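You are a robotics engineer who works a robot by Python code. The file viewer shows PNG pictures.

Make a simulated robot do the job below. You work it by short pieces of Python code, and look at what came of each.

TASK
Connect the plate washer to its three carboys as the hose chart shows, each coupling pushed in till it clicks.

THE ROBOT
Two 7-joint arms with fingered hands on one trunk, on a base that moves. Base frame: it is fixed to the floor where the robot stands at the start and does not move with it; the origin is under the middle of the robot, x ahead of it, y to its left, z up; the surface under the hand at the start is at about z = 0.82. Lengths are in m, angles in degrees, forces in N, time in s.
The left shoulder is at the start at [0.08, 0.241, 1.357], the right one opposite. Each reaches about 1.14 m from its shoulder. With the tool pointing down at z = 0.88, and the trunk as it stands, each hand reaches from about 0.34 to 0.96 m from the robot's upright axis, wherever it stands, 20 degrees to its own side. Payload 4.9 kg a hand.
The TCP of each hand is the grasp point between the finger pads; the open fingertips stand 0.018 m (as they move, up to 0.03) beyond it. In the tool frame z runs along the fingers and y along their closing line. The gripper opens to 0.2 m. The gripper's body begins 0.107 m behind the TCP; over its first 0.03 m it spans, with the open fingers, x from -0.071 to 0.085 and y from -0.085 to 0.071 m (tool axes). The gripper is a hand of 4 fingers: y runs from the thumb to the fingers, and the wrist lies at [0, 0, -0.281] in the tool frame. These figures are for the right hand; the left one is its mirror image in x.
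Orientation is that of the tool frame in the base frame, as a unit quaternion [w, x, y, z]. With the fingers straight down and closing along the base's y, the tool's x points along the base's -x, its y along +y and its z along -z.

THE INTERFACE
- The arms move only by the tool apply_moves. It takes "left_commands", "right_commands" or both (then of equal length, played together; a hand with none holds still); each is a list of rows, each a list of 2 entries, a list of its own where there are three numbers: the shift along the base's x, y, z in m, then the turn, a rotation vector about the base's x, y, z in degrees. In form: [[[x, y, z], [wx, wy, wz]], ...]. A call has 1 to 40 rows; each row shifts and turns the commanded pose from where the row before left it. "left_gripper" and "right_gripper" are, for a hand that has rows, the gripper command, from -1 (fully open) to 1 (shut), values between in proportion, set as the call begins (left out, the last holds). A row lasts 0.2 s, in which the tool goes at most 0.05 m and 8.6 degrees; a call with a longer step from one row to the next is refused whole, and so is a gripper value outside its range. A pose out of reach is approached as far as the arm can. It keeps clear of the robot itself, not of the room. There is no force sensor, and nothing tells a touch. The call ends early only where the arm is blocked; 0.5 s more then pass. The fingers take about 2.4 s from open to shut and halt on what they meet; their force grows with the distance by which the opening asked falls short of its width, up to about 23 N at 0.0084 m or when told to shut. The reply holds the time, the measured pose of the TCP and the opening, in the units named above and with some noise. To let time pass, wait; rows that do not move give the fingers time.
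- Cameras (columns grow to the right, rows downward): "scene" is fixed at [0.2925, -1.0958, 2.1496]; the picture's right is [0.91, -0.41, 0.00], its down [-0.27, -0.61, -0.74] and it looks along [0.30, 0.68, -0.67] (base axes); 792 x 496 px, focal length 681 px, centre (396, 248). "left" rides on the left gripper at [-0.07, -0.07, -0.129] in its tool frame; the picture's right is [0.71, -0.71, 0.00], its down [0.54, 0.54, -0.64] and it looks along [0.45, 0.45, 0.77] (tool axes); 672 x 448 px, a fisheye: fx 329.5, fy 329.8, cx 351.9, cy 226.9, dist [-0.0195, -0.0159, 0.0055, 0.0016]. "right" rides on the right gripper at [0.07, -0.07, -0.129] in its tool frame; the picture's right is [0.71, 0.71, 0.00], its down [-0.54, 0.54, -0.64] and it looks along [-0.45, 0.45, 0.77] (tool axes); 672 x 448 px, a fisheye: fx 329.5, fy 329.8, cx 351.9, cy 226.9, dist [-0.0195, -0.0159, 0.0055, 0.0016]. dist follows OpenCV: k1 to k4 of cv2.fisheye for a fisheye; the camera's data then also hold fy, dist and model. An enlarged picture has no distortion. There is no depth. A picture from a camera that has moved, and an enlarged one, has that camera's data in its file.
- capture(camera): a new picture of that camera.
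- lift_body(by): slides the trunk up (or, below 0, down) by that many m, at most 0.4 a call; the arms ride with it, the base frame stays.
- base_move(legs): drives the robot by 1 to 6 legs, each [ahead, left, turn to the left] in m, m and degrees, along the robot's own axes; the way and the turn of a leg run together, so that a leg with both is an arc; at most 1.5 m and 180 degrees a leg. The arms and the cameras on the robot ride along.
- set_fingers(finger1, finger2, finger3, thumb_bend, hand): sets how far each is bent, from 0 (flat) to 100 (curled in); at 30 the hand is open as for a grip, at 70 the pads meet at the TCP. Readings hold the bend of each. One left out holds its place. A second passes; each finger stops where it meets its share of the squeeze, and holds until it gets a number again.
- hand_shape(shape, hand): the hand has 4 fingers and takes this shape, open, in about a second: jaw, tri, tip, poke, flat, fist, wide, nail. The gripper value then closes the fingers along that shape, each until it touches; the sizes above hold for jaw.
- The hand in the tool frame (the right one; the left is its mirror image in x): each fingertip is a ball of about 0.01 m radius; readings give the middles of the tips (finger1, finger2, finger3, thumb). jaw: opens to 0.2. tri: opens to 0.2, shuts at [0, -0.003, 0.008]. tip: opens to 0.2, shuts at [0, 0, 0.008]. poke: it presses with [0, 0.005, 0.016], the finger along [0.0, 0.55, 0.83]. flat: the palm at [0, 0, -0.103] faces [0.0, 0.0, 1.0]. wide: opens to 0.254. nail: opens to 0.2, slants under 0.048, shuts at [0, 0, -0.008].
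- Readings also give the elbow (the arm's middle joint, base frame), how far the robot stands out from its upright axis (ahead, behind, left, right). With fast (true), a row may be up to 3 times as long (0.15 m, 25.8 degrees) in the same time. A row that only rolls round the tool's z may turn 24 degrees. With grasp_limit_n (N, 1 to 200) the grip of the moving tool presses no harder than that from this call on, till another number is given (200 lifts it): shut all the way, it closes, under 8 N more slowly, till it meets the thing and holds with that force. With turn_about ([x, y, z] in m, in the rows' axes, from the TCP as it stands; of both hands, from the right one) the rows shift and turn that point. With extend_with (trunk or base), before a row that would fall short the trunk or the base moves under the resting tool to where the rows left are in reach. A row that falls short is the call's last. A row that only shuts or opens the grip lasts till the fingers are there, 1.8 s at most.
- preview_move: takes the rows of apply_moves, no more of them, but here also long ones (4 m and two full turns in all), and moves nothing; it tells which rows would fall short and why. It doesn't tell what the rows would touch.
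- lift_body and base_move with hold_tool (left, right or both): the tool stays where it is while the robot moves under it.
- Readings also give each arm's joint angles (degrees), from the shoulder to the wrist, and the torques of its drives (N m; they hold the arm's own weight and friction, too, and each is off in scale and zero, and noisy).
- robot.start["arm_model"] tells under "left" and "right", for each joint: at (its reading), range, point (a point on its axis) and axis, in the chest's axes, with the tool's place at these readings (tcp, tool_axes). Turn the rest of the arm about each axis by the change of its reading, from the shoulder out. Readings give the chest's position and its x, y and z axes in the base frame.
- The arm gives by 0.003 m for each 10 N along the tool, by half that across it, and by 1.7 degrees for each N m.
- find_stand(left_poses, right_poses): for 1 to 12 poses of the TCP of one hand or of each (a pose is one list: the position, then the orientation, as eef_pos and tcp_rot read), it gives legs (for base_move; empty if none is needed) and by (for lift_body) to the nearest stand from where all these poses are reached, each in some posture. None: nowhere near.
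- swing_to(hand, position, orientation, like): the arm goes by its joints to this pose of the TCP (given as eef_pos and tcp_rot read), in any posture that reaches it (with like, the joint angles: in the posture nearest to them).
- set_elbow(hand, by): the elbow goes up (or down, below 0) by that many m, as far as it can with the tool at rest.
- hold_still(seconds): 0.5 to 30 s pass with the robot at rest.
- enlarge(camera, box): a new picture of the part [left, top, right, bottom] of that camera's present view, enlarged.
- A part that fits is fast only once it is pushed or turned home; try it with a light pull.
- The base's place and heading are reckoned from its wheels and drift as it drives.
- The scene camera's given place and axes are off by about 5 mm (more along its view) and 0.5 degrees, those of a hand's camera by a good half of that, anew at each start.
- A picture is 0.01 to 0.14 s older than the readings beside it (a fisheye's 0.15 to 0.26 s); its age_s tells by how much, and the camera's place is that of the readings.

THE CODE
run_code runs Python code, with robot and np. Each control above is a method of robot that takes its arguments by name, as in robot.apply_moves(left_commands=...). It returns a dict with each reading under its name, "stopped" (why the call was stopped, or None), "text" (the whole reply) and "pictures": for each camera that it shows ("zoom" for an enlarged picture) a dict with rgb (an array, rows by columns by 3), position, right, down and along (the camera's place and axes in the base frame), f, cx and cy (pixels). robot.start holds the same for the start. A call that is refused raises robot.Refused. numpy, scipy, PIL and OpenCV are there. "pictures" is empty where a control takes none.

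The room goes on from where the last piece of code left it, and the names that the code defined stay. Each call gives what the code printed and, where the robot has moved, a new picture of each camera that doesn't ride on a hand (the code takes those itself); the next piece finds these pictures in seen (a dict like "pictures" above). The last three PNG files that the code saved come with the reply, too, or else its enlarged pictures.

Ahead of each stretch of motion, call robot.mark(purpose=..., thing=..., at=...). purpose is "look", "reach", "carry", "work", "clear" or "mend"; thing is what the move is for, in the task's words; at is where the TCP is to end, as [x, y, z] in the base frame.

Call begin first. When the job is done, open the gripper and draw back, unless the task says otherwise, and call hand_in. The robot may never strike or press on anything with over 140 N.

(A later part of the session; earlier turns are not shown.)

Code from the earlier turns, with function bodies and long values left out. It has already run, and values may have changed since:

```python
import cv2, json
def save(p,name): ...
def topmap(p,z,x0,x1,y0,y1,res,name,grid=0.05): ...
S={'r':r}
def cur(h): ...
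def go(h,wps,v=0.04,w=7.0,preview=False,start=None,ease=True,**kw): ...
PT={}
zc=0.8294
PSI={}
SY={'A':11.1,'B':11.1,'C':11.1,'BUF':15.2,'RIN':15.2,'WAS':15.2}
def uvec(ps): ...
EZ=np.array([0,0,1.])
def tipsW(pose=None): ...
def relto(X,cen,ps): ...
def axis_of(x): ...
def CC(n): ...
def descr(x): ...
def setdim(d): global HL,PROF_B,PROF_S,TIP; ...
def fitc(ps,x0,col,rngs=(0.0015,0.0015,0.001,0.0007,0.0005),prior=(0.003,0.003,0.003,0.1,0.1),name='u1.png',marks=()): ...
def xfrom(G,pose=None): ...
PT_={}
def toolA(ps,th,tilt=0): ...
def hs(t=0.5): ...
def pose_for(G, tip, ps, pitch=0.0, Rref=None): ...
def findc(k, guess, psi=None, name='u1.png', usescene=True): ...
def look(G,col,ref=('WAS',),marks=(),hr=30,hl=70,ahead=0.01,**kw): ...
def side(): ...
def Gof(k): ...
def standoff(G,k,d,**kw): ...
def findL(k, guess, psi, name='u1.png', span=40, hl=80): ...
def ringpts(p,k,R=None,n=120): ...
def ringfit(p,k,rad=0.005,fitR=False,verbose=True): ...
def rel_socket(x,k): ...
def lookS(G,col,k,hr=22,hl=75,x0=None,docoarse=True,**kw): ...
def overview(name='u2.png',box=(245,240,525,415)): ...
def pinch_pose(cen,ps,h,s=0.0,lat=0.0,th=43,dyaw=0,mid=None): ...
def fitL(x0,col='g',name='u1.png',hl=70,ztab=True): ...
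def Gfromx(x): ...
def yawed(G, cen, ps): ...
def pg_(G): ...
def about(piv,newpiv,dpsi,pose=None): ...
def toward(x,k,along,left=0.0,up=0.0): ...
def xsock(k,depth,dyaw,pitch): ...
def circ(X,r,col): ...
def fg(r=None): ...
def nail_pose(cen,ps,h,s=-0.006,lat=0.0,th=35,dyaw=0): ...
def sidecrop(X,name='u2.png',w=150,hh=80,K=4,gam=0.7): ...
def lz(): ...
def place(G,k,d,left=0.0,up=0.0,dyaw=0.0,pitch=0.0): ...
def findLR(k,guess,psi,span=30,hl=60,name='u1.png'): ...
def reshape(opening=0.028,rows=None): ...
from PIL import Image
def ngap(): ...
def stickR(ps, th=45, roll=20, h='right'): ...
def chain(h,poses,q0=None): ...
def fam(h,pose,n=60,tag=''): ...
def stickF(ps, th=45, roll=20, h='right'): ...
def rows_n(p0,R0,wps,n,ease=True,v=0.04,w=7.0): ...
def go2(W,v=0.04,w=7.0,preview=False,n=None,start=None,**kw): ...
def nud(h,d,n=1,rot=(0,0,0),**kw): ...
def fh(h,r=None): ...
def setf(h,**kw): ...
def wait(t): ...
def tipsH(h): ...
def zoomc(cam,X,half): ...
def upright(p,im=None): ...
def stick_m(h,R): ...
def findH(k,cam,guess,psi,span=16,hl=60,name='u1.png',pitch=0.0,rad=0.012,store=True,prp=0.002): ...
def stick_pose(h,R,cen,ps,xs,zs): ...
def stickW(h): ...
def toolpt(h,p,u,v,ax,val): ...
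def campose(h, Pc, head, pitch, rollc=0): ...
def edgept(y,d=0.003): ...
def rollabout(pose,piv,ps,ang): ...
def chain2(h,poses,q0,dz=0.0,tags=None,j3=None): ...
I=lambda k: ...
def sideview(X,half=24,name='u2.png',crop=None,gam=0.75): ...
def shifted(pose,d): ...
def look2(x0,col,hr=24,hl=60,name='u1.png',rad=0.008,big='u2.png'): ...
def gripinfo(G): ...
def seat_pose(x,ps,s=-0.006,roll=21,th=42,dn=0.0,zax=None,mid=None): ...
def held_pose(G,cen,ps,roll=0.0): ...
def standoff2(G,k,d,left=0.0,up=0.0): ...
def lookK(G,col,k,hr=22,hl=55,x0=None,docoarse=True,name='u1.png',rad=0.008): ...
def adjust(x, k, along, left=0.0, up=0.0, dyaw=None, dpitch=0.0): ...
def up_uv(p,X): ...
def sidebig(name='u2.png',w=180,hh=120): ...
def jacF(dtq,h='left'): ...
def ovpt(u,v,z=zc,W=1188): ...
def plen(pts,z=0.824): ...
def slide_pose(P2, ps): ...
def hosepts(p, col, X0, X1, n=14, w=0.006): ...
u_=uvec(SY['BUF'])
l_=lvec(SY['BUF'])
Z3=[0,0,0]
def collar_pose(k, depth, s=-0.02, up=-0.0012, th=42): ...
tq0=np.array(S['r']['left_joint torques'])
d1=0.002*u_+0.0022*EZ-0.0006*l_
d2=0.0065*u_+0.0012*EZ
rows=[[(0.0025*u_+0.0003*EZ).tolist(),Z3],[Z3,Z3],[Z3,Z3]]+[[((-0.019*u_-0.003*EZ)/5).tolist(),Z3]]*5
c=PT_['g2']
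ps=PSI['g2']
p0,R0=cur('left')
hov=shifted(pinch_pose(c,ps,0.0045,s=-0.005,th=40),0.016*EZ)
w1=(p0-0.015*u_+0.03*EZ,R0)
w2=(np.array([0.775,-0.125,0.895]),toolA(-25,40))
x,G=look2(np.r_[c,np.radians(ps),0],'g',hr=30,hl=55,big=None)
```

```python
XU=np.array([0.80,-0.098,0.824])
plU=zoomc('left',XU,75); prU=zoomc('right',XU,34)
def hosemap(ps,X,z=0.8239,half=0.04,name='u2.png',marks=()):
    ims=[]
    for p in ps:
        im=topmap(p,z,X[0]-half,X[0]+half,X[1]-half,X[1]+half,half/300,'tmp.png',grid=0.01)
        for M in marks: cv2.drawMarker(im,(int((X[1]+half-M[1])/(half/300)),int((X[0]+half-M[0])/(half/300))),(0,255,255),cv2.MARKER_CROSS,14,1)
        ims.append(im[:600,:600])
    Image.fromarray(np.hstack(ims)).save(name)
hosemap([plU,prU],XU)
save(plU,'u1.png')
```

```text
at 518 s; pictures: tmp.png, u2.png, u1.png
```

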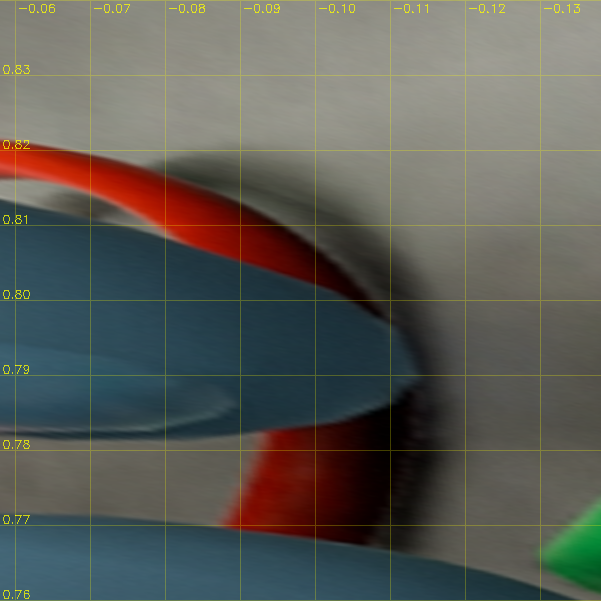

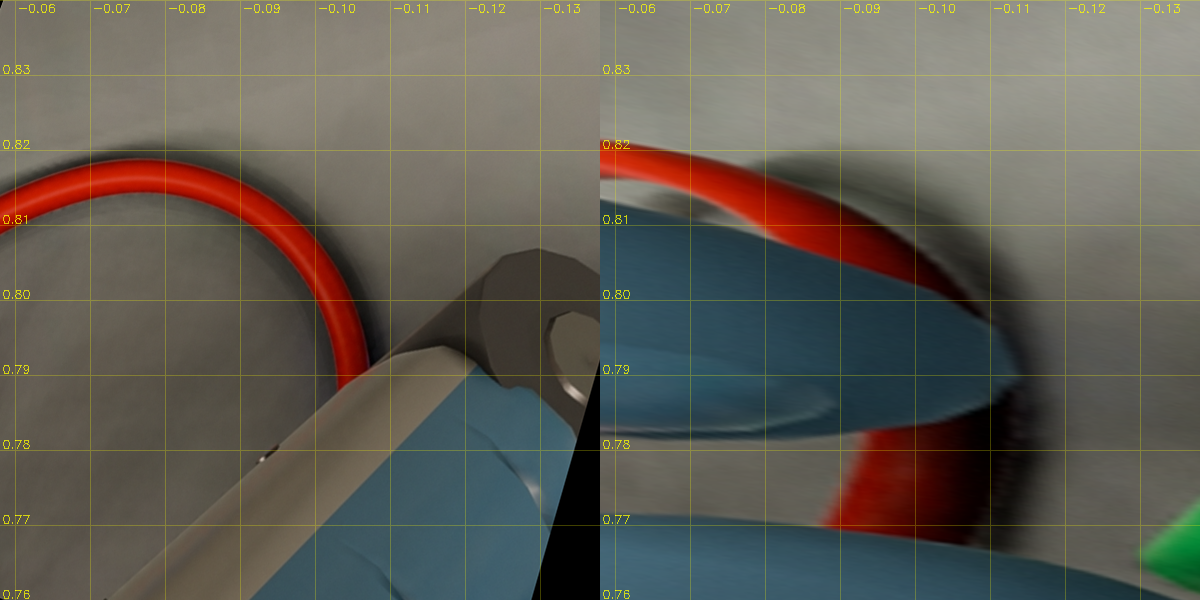

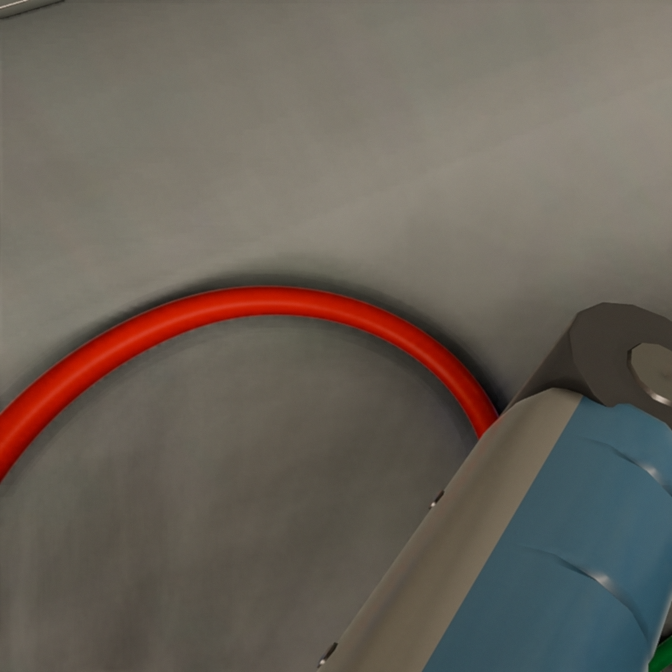

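```python
def gap13(): return np.linalg.norm(np.subtract(*np.array(S['r']['left_fingertips'])[[0,2]]))
def benchgrip(x,col,name,th=40,s=-0.004,dyaw=0,hr=30):
    c=np.r_[x[:2],zc]; ps=np.degrees(x[3])
    gp=pinch_pose(c,ps,0.001,s=s,th=th,dyaw=dyaw)
    robot.mark(purpose='reach',thing=name,at=gp[0].tolist())
    go('left',[gp],v=0.007,w=6)
    setf('left',finger1=90,finger3=90)
    return look2(x,col,hr=hr,hl=55,big=None)
x,G=benchgrip(x,'g','green coupling for RINSE')
```

```text
left 520.9 [69.0, 100.0, 69.0, 93.0] [[-15.2, 0.0, 6.1], [0.2, -22.7, -73.5], [14.7, -0.4, 5.6], [-0.2, 24.9, -27.2]] gap13 29.9
coarse shift [-1.6 -0.7 -0.1] [0.0001, 0.0001]
edge pts [[56, 49], [166, 90]] med 0.04 scale [1.008 0.983] off [-0.3  0.1  0.   0.3]
centre [ 0.7662 -0.1941  0.8287] yaw -51.4 pitch 1.1 | tool: centre [ 0.9 -0.3 11.2] axis [ 0.015 -0.776  0.631]
pinch: s -3.5  above axis 4.1  side 1.1 | theta_rel 39.1 yaw_rel -0.9 gap 29.9
at 521 s; pictures: scene, u1.png
```

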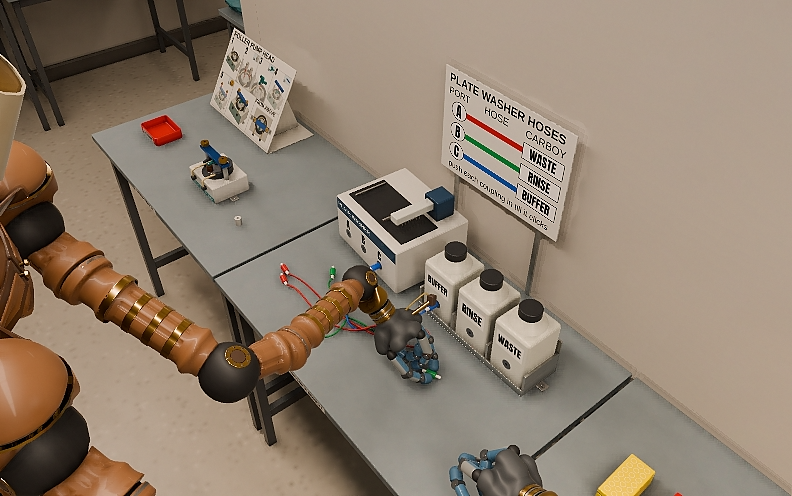

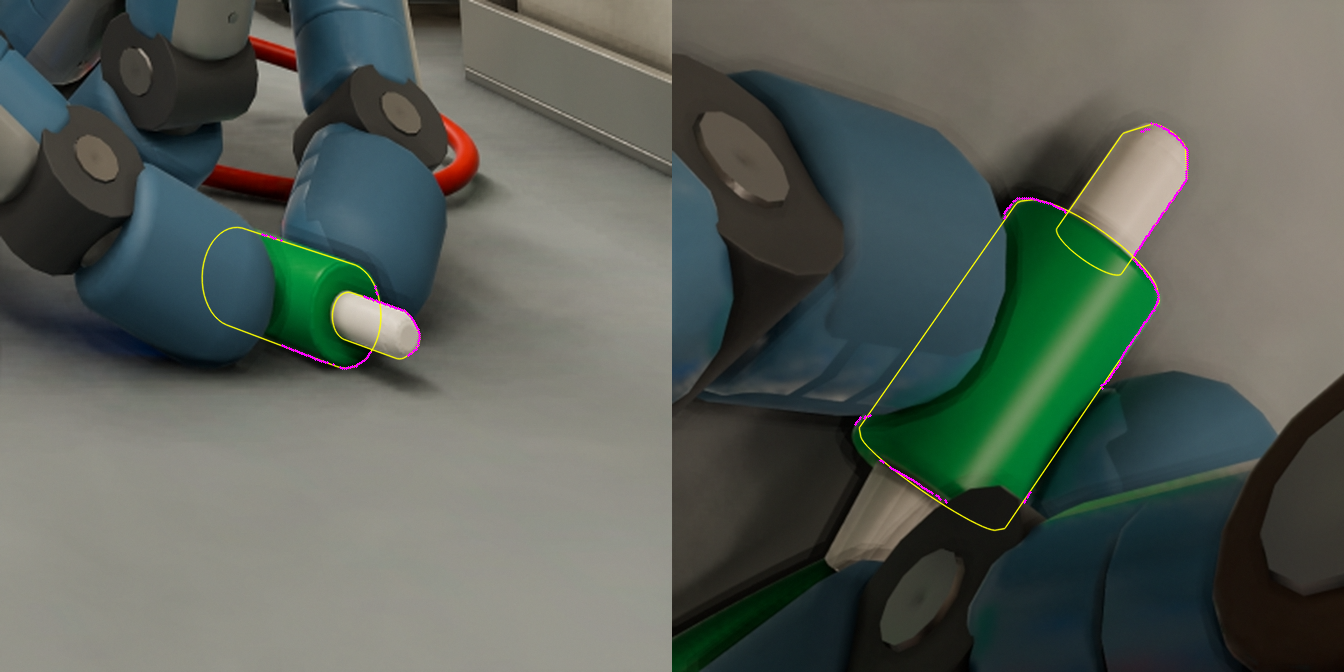

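```python
p0,R0=cur('left')
w0=(p0+0.013*EZ+0.002*uvec(-20),R0)
wa=yawed(G,[0.80,-0.152,0.843],-14); wb=yawed(G,[0.801,-0.101,0.841],25)
robot.mark(purpose='carry',thing='green coupling, rested on the red hose for a deeper grip',at=wb[0].tolist())
go('left',[w0,wa,wb],v=0.015,w=6)
fh('left')
x,G=look2(xfrom(G),'g',hr=30,hl=70,big=None)
hosemap([S['zleft'],S['zright']],XU,marks=[x[:3],x[:3]+0.0128*axis_of(x),x[:3]-0.0128*axis_of(x)])
overview('u3.png',box=(330,285,480,380))
```

```text
left 525.5 [69.0, 100.0, 68.0, 92.0] [[-14.8, 1.0, 6.0], [0.2, -22.7, -73.5], [15.6, 1.7, 7.1], [-0.2, 24.9, -27.2]] gap13 30.4
coarse shift [-2.   0.4 -0.7] [0.0006, 0.0006]
edge pts [[36, 0], [117, 112]] med 0.03 scale [1.003 0.997] off [ 0.  0.  0. -0.]
centre [ 0.7984 -0.1012  0.8386] yaw 24.9 pitch 1.5 | tool: centre [-0.   2.1 10.7] axis [ 0.01  -0.782  0.623]
pinch: s -2.0  above axis 3.7  side -0.4 | theta_rel 38.6 yaw_rel -0.6 gap 30.4
at 525 s; pictures: scene, tmp.png, u2.png, u3.png
```

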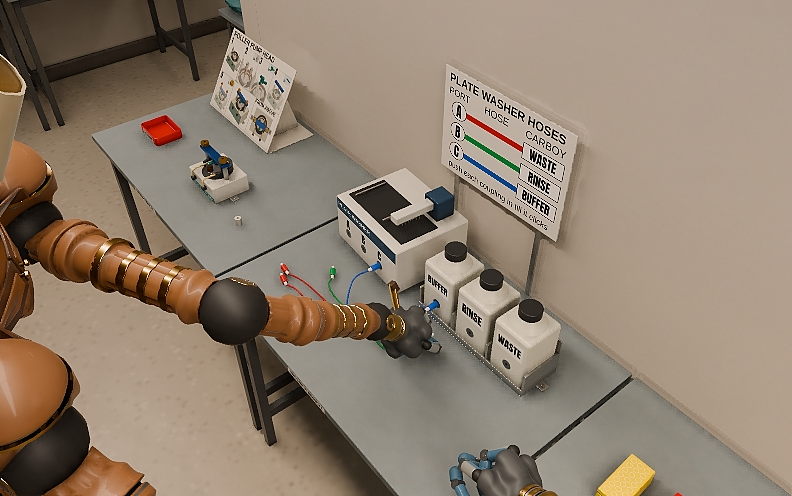

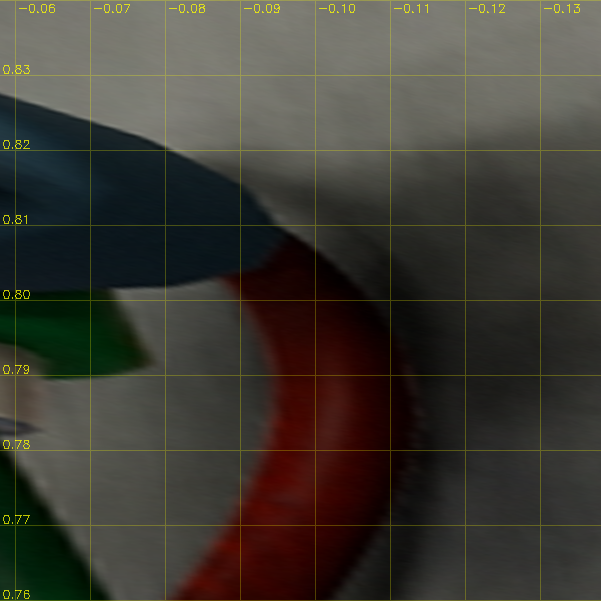

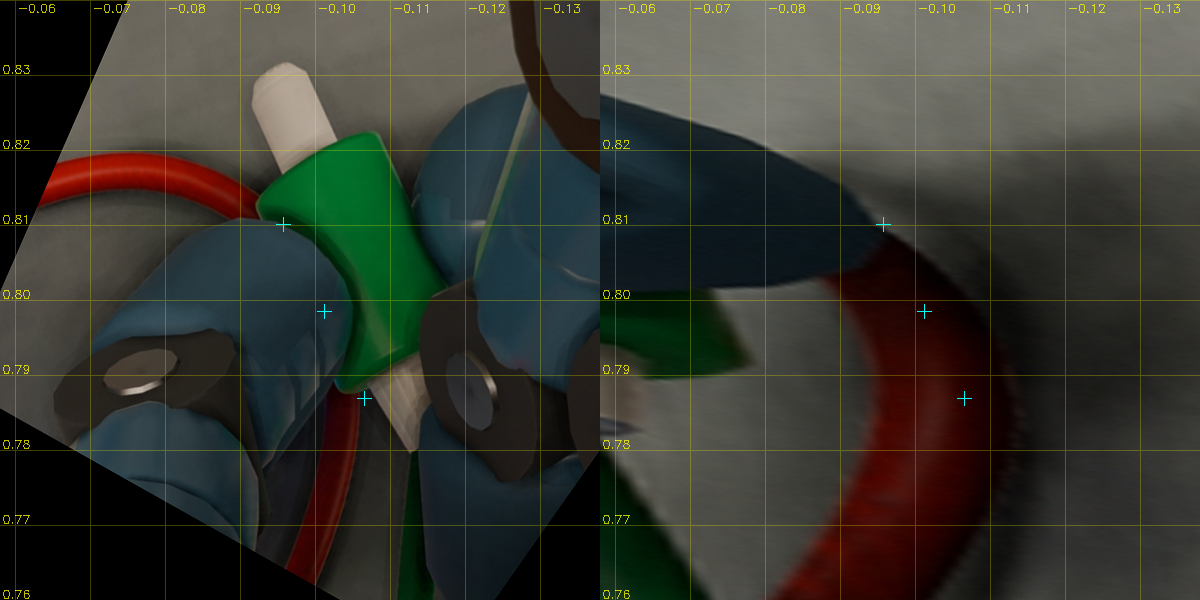

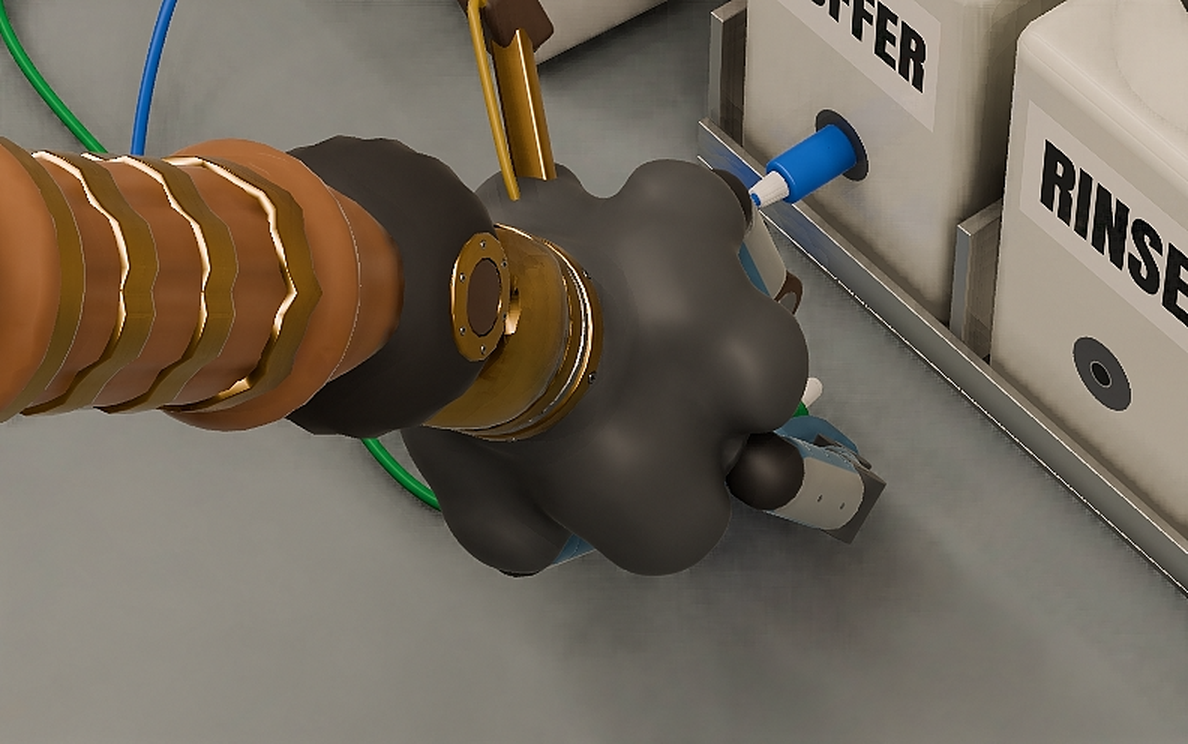

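```python
wb=yawed(G,[0.7945,-0.1025,0.8332],13)
go('left',[wb],v=0.004,w=4)
x0=xfrom(G)
setf('left',finger1=67.3,finger3=67.3)
x,G=look2(x0,'g',hr=30,hl=70,big='u2.png')
print(relto(tipsW(),x[:3],np.degrees(x[3])))
```

```text
left 529.1 [67.0, 100.0, 68.0, 92.0] [[-18.3, 1.1, 6.2], [0.8, -22.3, -72.2], [16.1, 1.4, 6.8], [-0.2, 24.9, -27.2]] gap13 34.4
coarse shift [ 2.5 -2.8 -0.1] [0.0002, 0.0002]
edge pts [[10, 13], [186, 111]] med 0.03 scale [0.999 0.998] off [-0.  0. -0.  0.]
centre [ 0.796  -0.1066  0.8303] yaw 14.1 pitch 0.4 | tool: centre [ 3.7  2.3 11.8] axis [-0.007 -0.771  0.636]
pinch: s -2.5  above axis 4.8  side 4.8 | theta_rel 39.5 yaw_rel 0.4 gap 34.4
[[ -2.5  22.    5.1]
 [-35.1   3.1  80.2]
 [ -2.6 -12.4   4.4]
 [-42.4   4.2  15.4]]
at 530 s; pictures: scene, u1.png, u2.png
```

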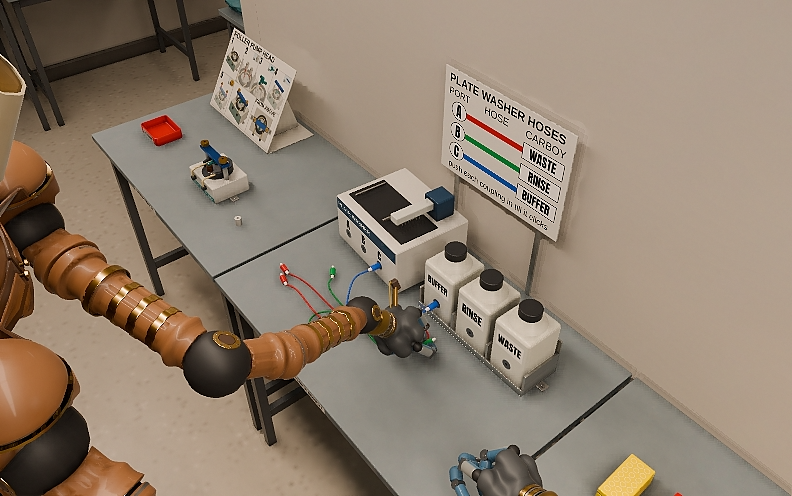

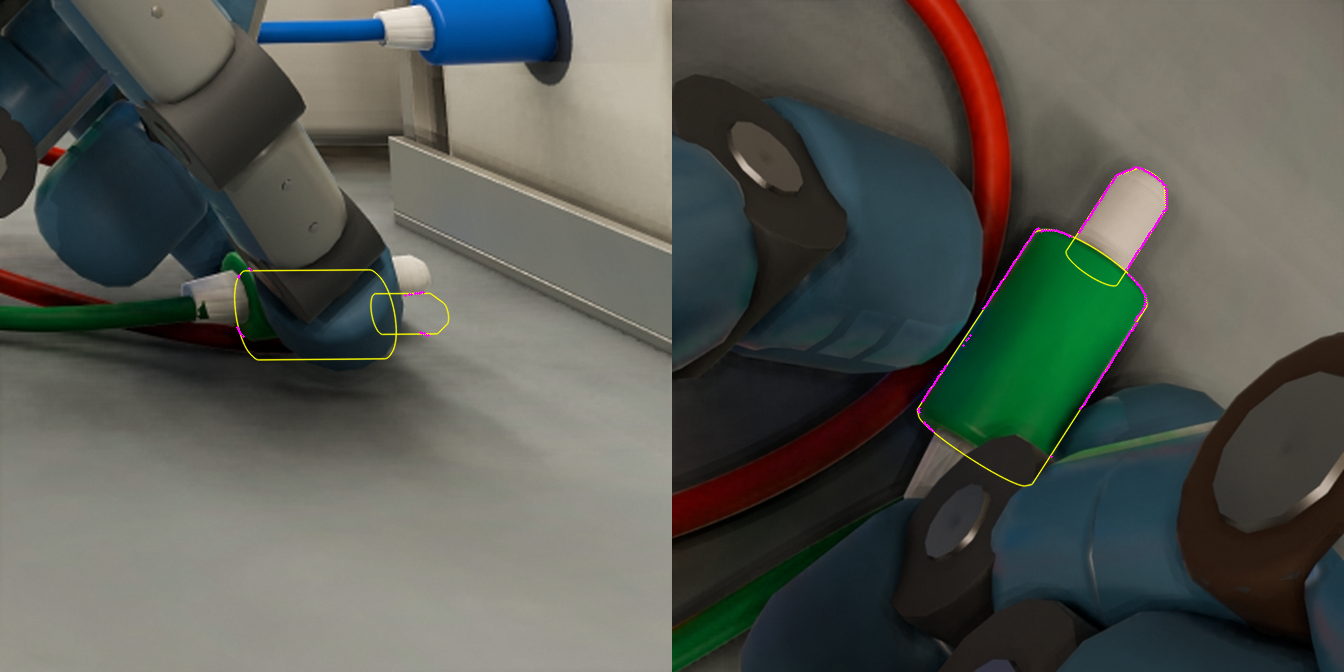

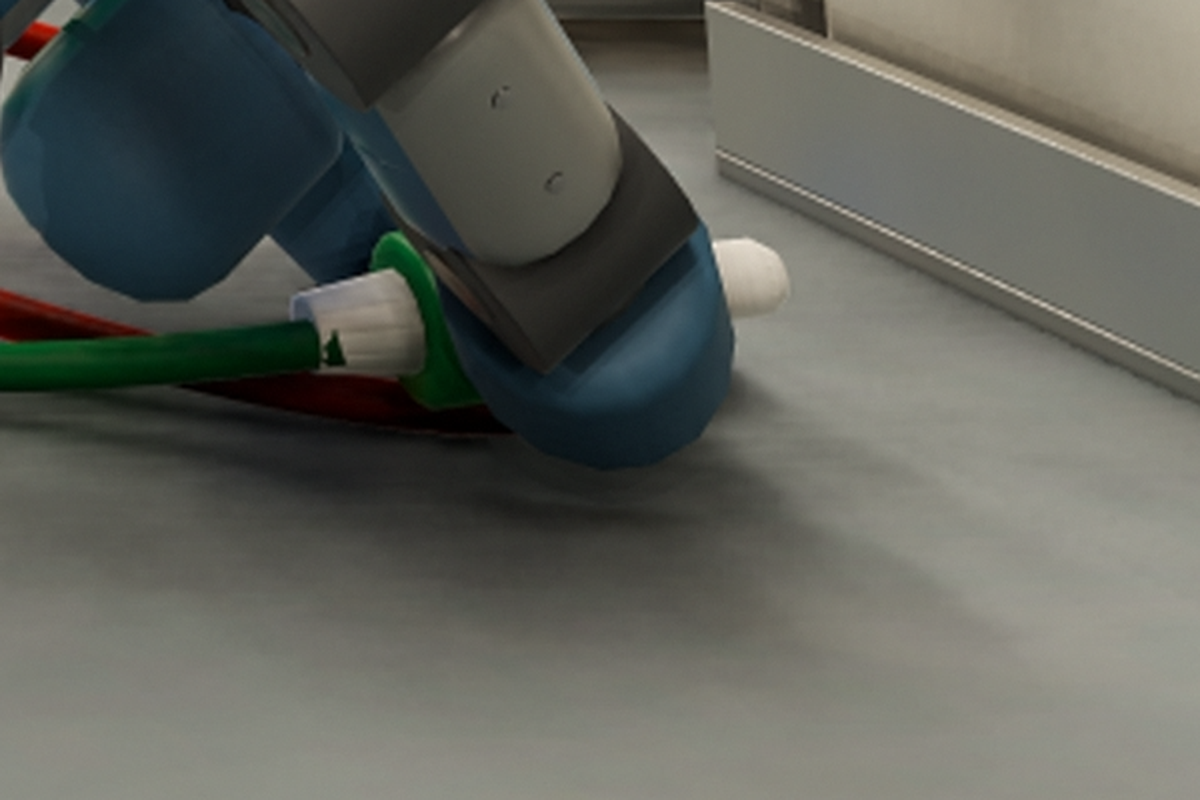

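```python
x,G=look2(x,'g',hr=30,hl=70,big='u2.png'); fh('left')
print(relto(tipsW(),x[:3],np.degrees(x[3])))
```

```text
coarse shift [ 3.7 -1.3 -5.6] [0.0, 0.0]
edge pts [[3, 0], [177, 110]] med 0.04 scale [0.989 1.02 ] off [-0.2  0.1 -0.2  0.2]
centre [ 0.7985 -0.1074  0.8263] yaw 14.2 pitch 0.6 | tool: centre [ 5.1  3.2 16.4] axis [-0.009 -0.774  0.634]
pinch: s -4.7  above axis 8.9  side 6.2 | theta_rel 39.3 yaw_rel 0.5 gap 34.4
left 529.1 [67.0, 100.0, 68.0, 92.0] [[-18.3, 1.1, 6.2], [0.8, -22.3, -72.2], [16.1, 1.4, 6.8], [-0.2, 24.9, -27.2]] gap13 34.4
[[ -4.7  23.4   9.2]
 [-37.3   4.6  84.3]
 [ -4.9 -11.    8.5]
 [-44.6   5.7  19.5]]
at 530 s; pictures: u1.png, u2.png
```

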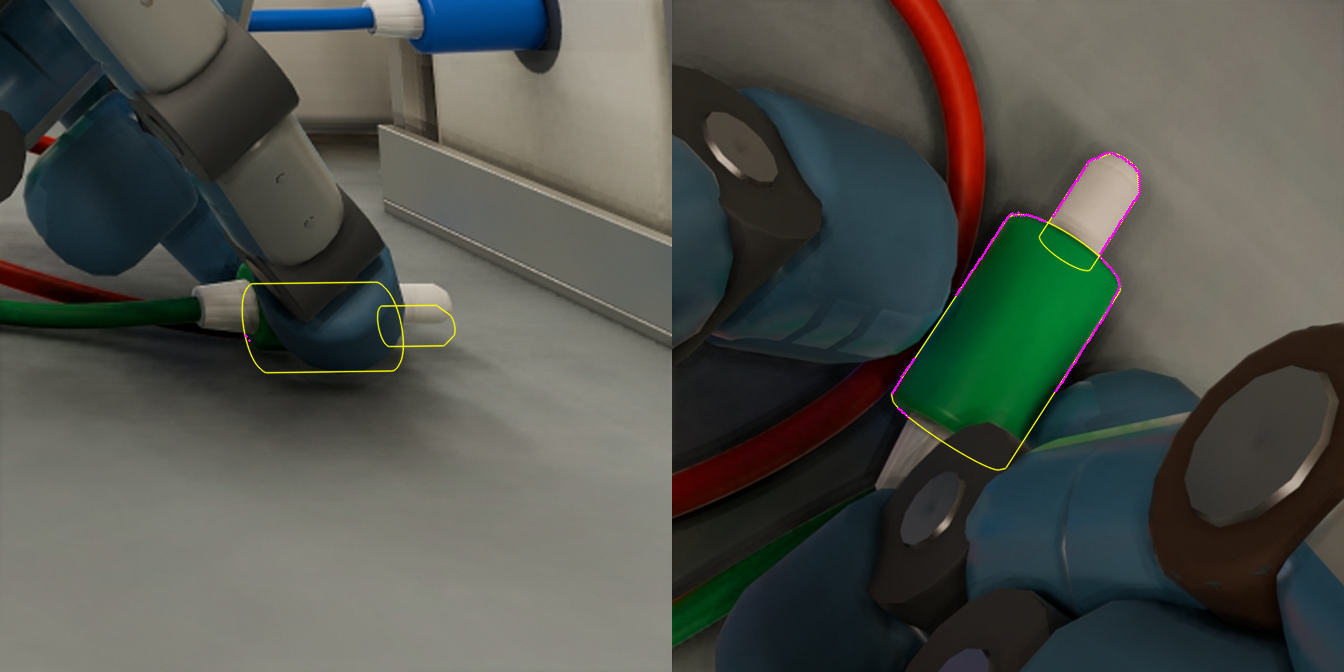

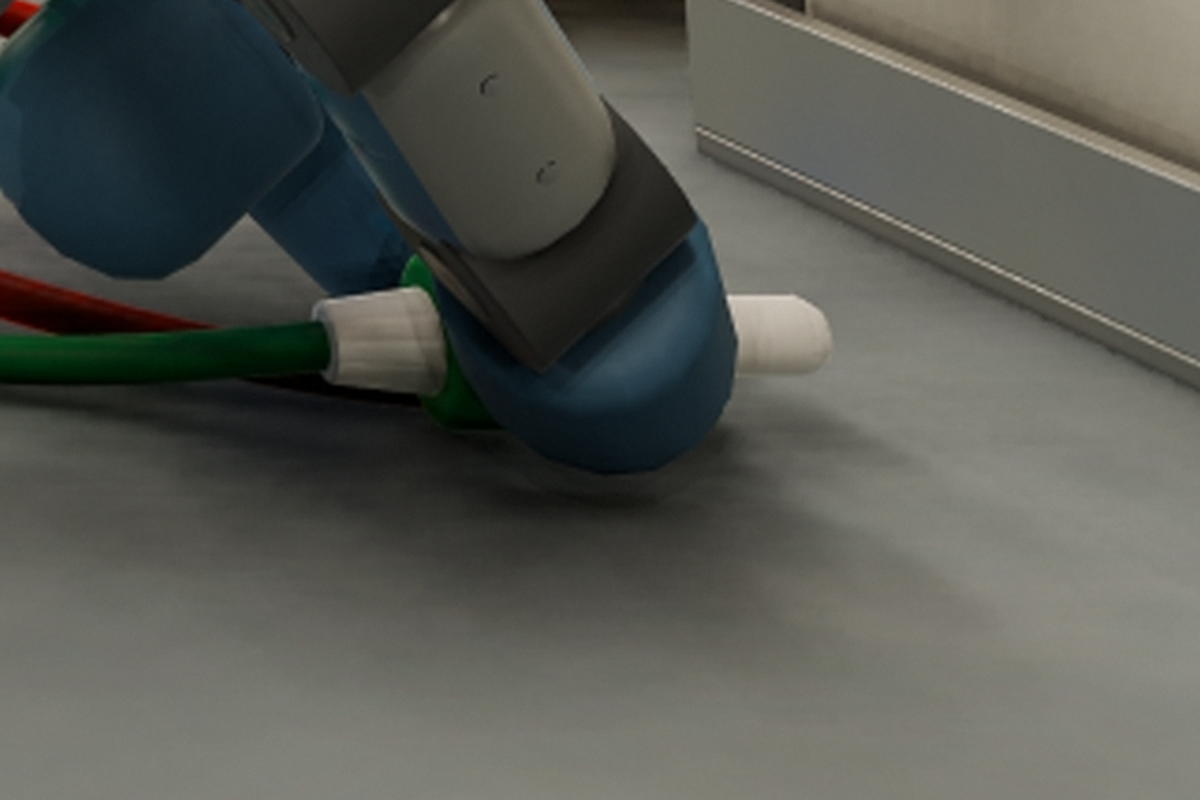

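```python
x=findH('g2','left',[0.797,-0.106],14,span=8,hl=70,name='u1.png',rad=0.008)
print(relto(tipsW(),x[:3],np.degrees(x[3])))
plU=zoomc('left',XU,95)
hosemap([plU,S['zright']],XU,marks=[x[:3]])
```

```text
edge pts [[182, 109]] med 0.04 scale [1.003] off [ 0. -0.]
g2 left [ 0.7969 -0.1064  0.829 ] [13.9  0. ]
[[ -3.4  22.    6.5]
 [-36.    3.   81.6]
 [ -3.4 -12.4   5.8]
 [-43.2   4.1  16.7]]
at 530 s; pictures: u1.png, tmp.png, u2.png
```

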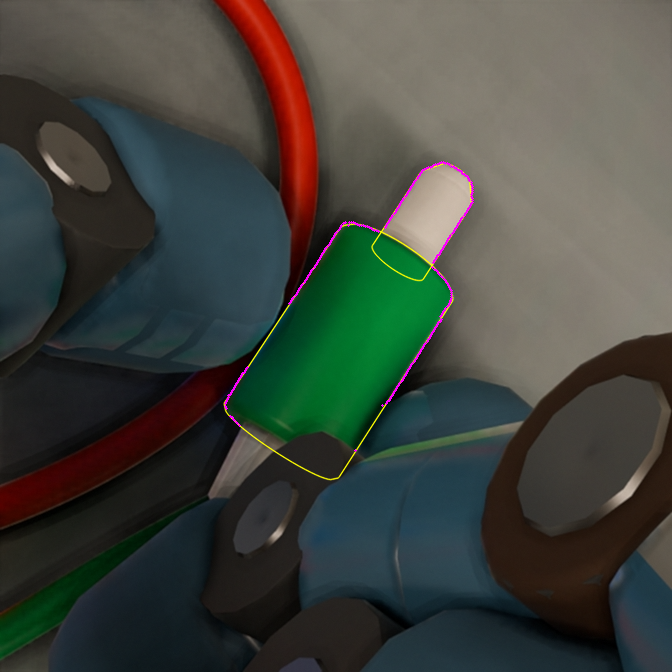

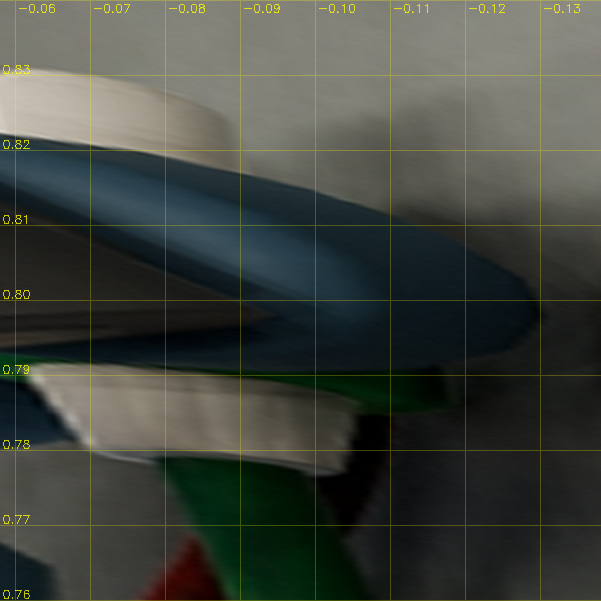

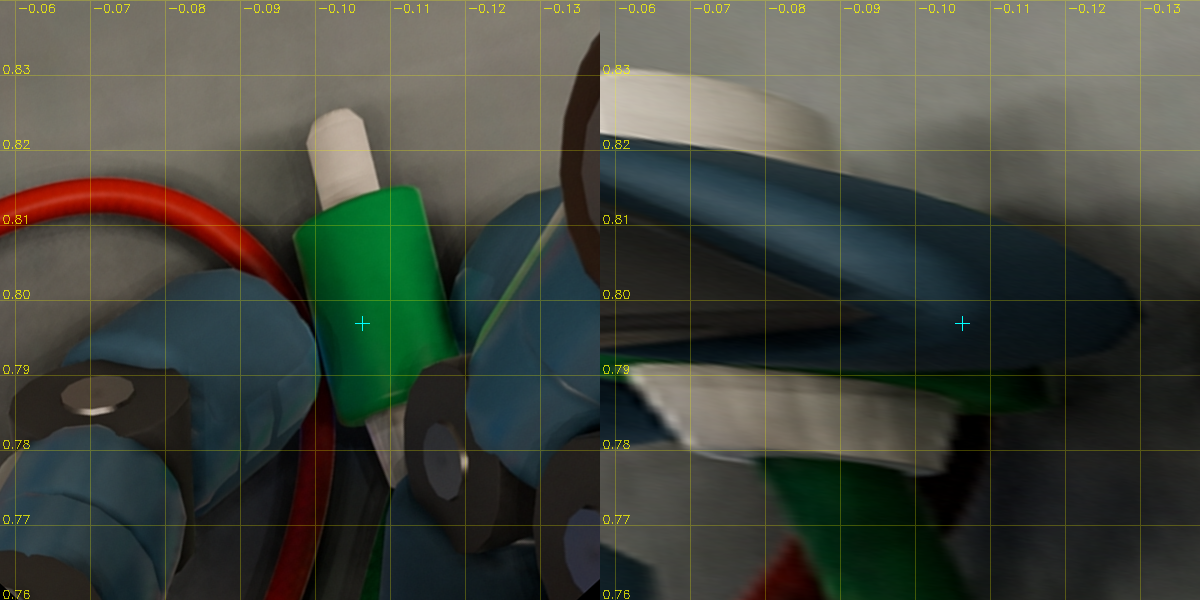

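```python
c=np.r_[x[:2],zc]; ps=np.degrees(x[3])
g0=pinch_pose(c,ps,0.0055,s=-0.004,th=40); gp=pinch_pose(c,ps,0.001,s=-0.004,th=40)
robot.mark(purpose='mend',thing='green coupling that rolled off the hose',at=gp[0].tolist())
go('left',[g0,gp],v=0.004,w=4)
setf('left',finger1=90,finger3=90)
x,G=look2(x,'g',hr=30,hl=70,big='u2.png',rad=0.004)
```

```text
left 533.1 [71.0, 100.0, 68.0, 93.0] [[-12.5, -0.4, 2.7], [0.8, -22.3, -72.2], [16.0, 0.9, 6.5], [-0.2, 24.9, -27.2]] gap13 28.8
coarse shift [ 4.6 -0.3 -2.2] [0.0019, 0.0019]
edge pts [[4, 13], [160, 107]] med 0.04 scale [1.001 1.019] off [ 0.  -0.1  0.1 -0.1]
centre [ 0.8063 -0.1069  0.8272] yaw 20.9 pitch 2.6 | tool: centre [ 1.9 -5.7 18.8] axis [-0.125 -0.789  0.602]
pinch: s -13.2  above axis 7.7  side 1.8 | theta_rel 37.3 yaw_rel 7.2 gap 28.8
at 533 s; pictures: scene, u1.png, u2.png
```

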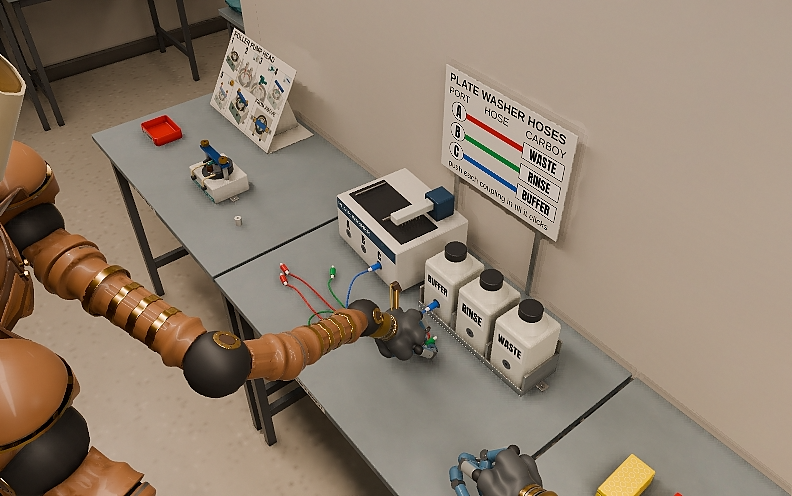

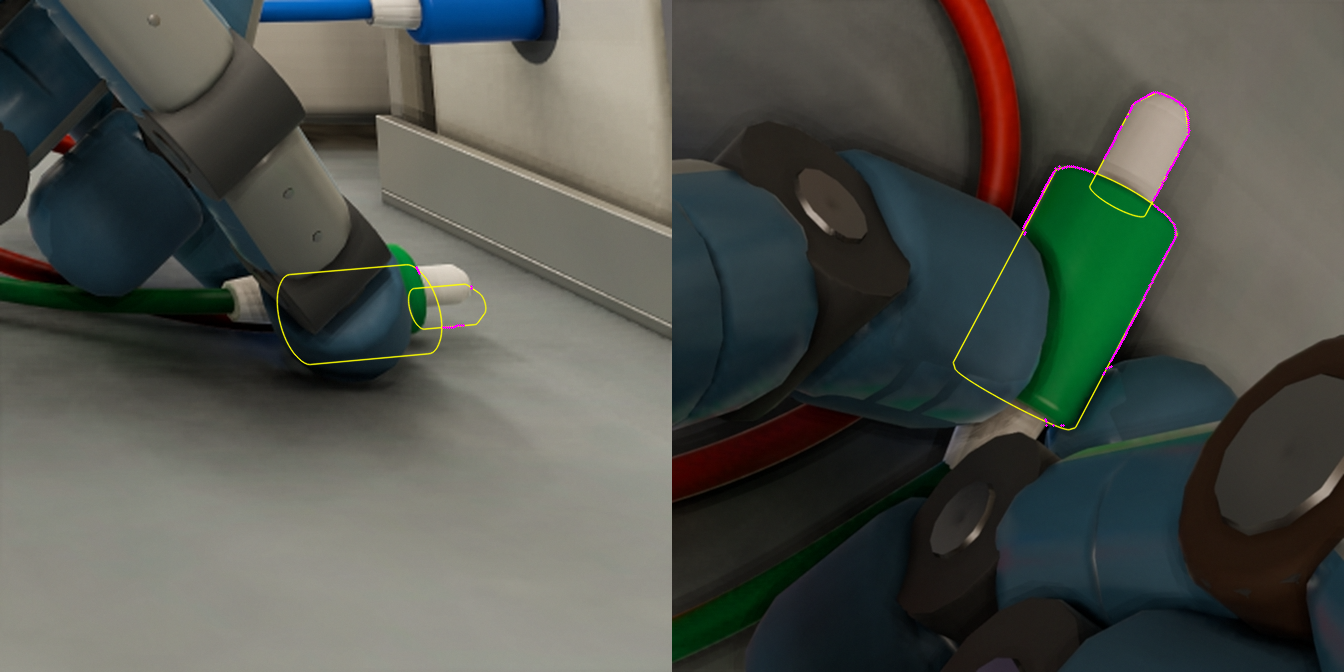

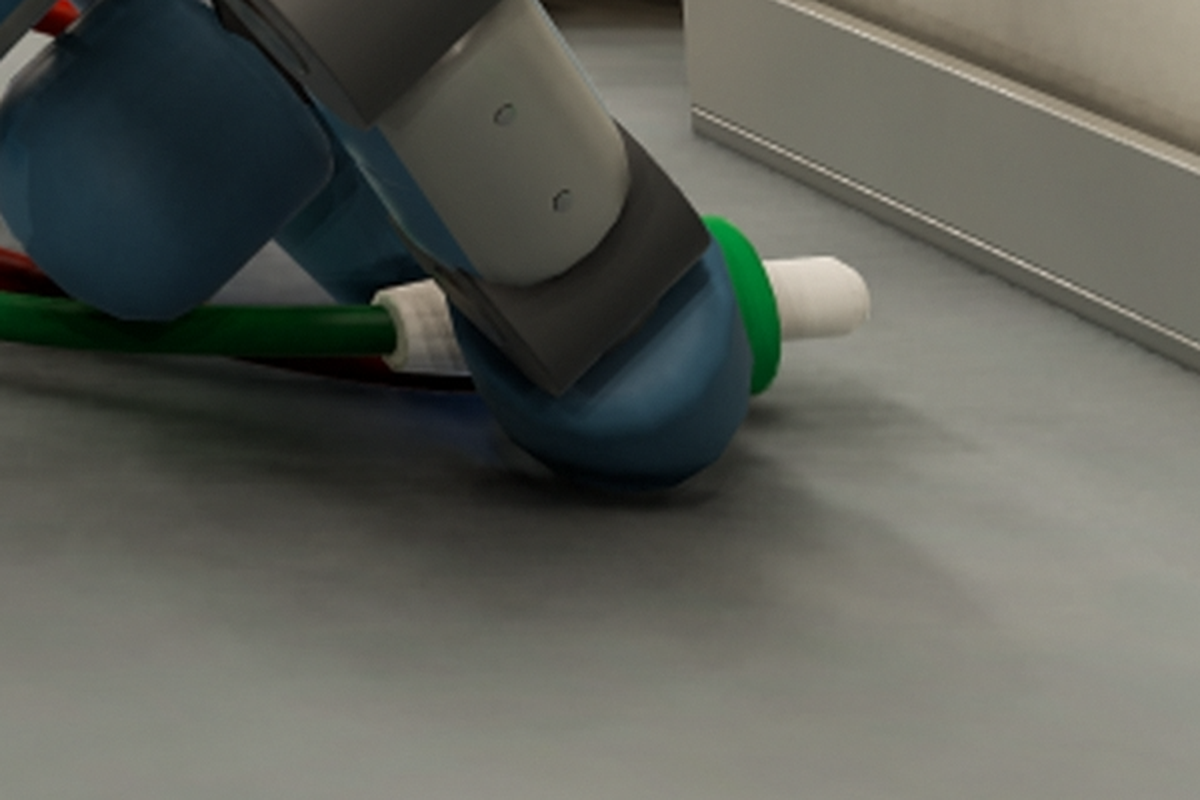

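```python
x0=x.copy(); x0[:3]=[0.8035,-0.1055,0.8308]
pr=zoomc('right',x0[:3],30); pl=zoomc('left',x0[:3],70); S['zright'],S['zleft']=pr,pl
x=fitc([pr,pl],x0,'g',name='u1.png'); G=descr(x); gripinfo(G); print(relto(tipsW(),x[:3],np.degrees(x[3])))
```

```text
edge pts [[37, 38], [174, 113]] med 0.04 scale [1.005 0.996] off [ 0.2 -0.1  0.3 -0.2]
centre [ 0.8042 -0.1058  0.8305] yaw 20.8 pitch 2.5 | tool: centre [ 0.3 -6.5 15.1] axis [-0.124 -0.788  0.602]
pinch: s -11.8  above axis 4.3  side 0.0 | theta_rel 37.4 yaw_rel 7.1 gap 28.8
[[-11.   14.3   5.7]
 [-43.6   4.8  77.2]
 [-13.1 -14.2   1.9]
 [-50.8   6.9  12.4]]
at 533 s; pictures: u1.png
```

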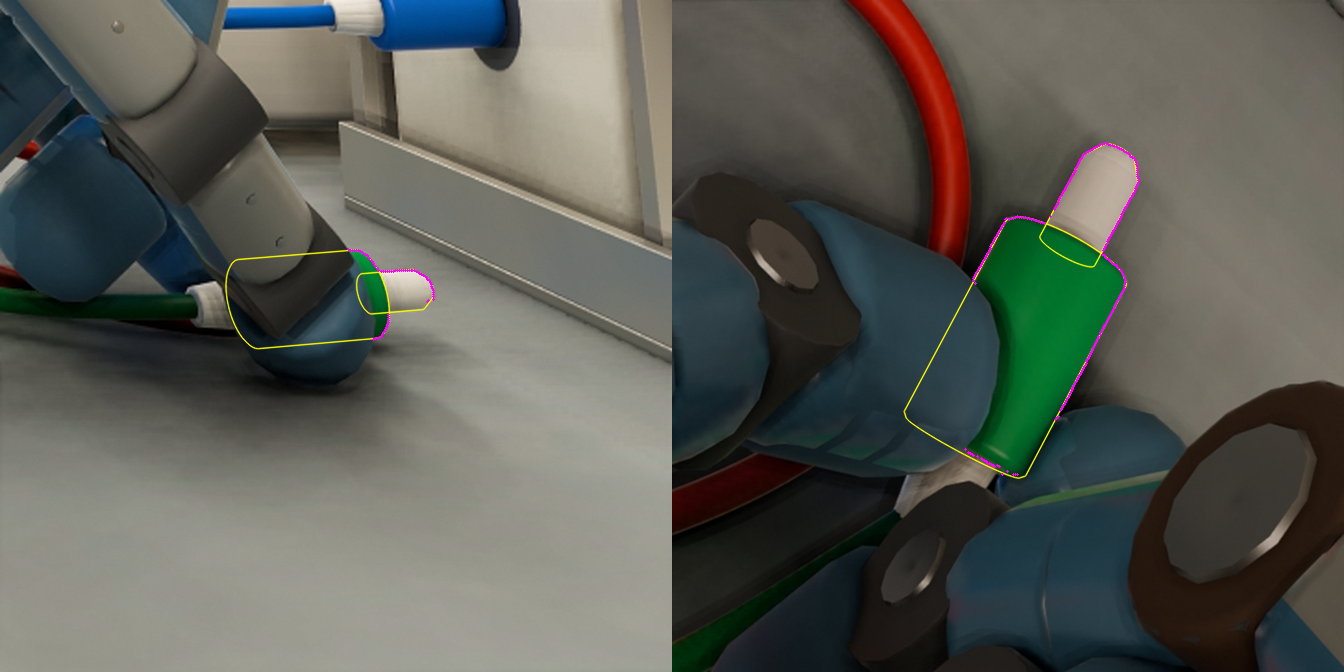

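```python
p0,R0=cur('left')
w0=(p0+0.010*EZ,R0); wb=yawed(G,[0.8075,-0.0900,0.839],19)
robot.mark(purpose='mend',thing='green coupling, rested across the red hose',at=wb[0].tolist())
go('left',[w0,wb],v=0.006,w=4)
fh('left')
x,G=look2(xfrom(G),'g',hr=30,hl=80,big=None,rad=0.005)
hosemap([S['zleft'],S['zright']],XU,marks=[x[:3],x[:3]+0.0128*axis_of(x),x[:3]-0.0128*axis_of(x)])
```

```text
left 535.7 [72.0, 100.0, 68.0, 92.0] [[-10.4, -0.1, 1.6], [0.8, -22.3, -72.2], [16.0, 0.9, 6.5], [-0.2, 24.9, -27.2]] gap13 26.9
coarse shift [ 1.7 -3.3  1.8] [0.002, 0.002]
edge pts [[36, 35], [150, 93]] med 0.05 scale [0.998 0.989] off [-0.2  0.2 -0.3  0.1]
centre [ 0.8067 -0.0922  0.8393] yaw 20.5 pitch 3.5 | tool: centre [ 3.2 -6.4 12.8] axis [-0.142 -0.793  0.593]
pinch: s -10.5  above axis 3.0  side 1.9 | theta_rel 36.8 yaw_rel 8.2 gap 26.9
at 536 s; pictures: scene, u1.png, tmp.png, u2.png
```

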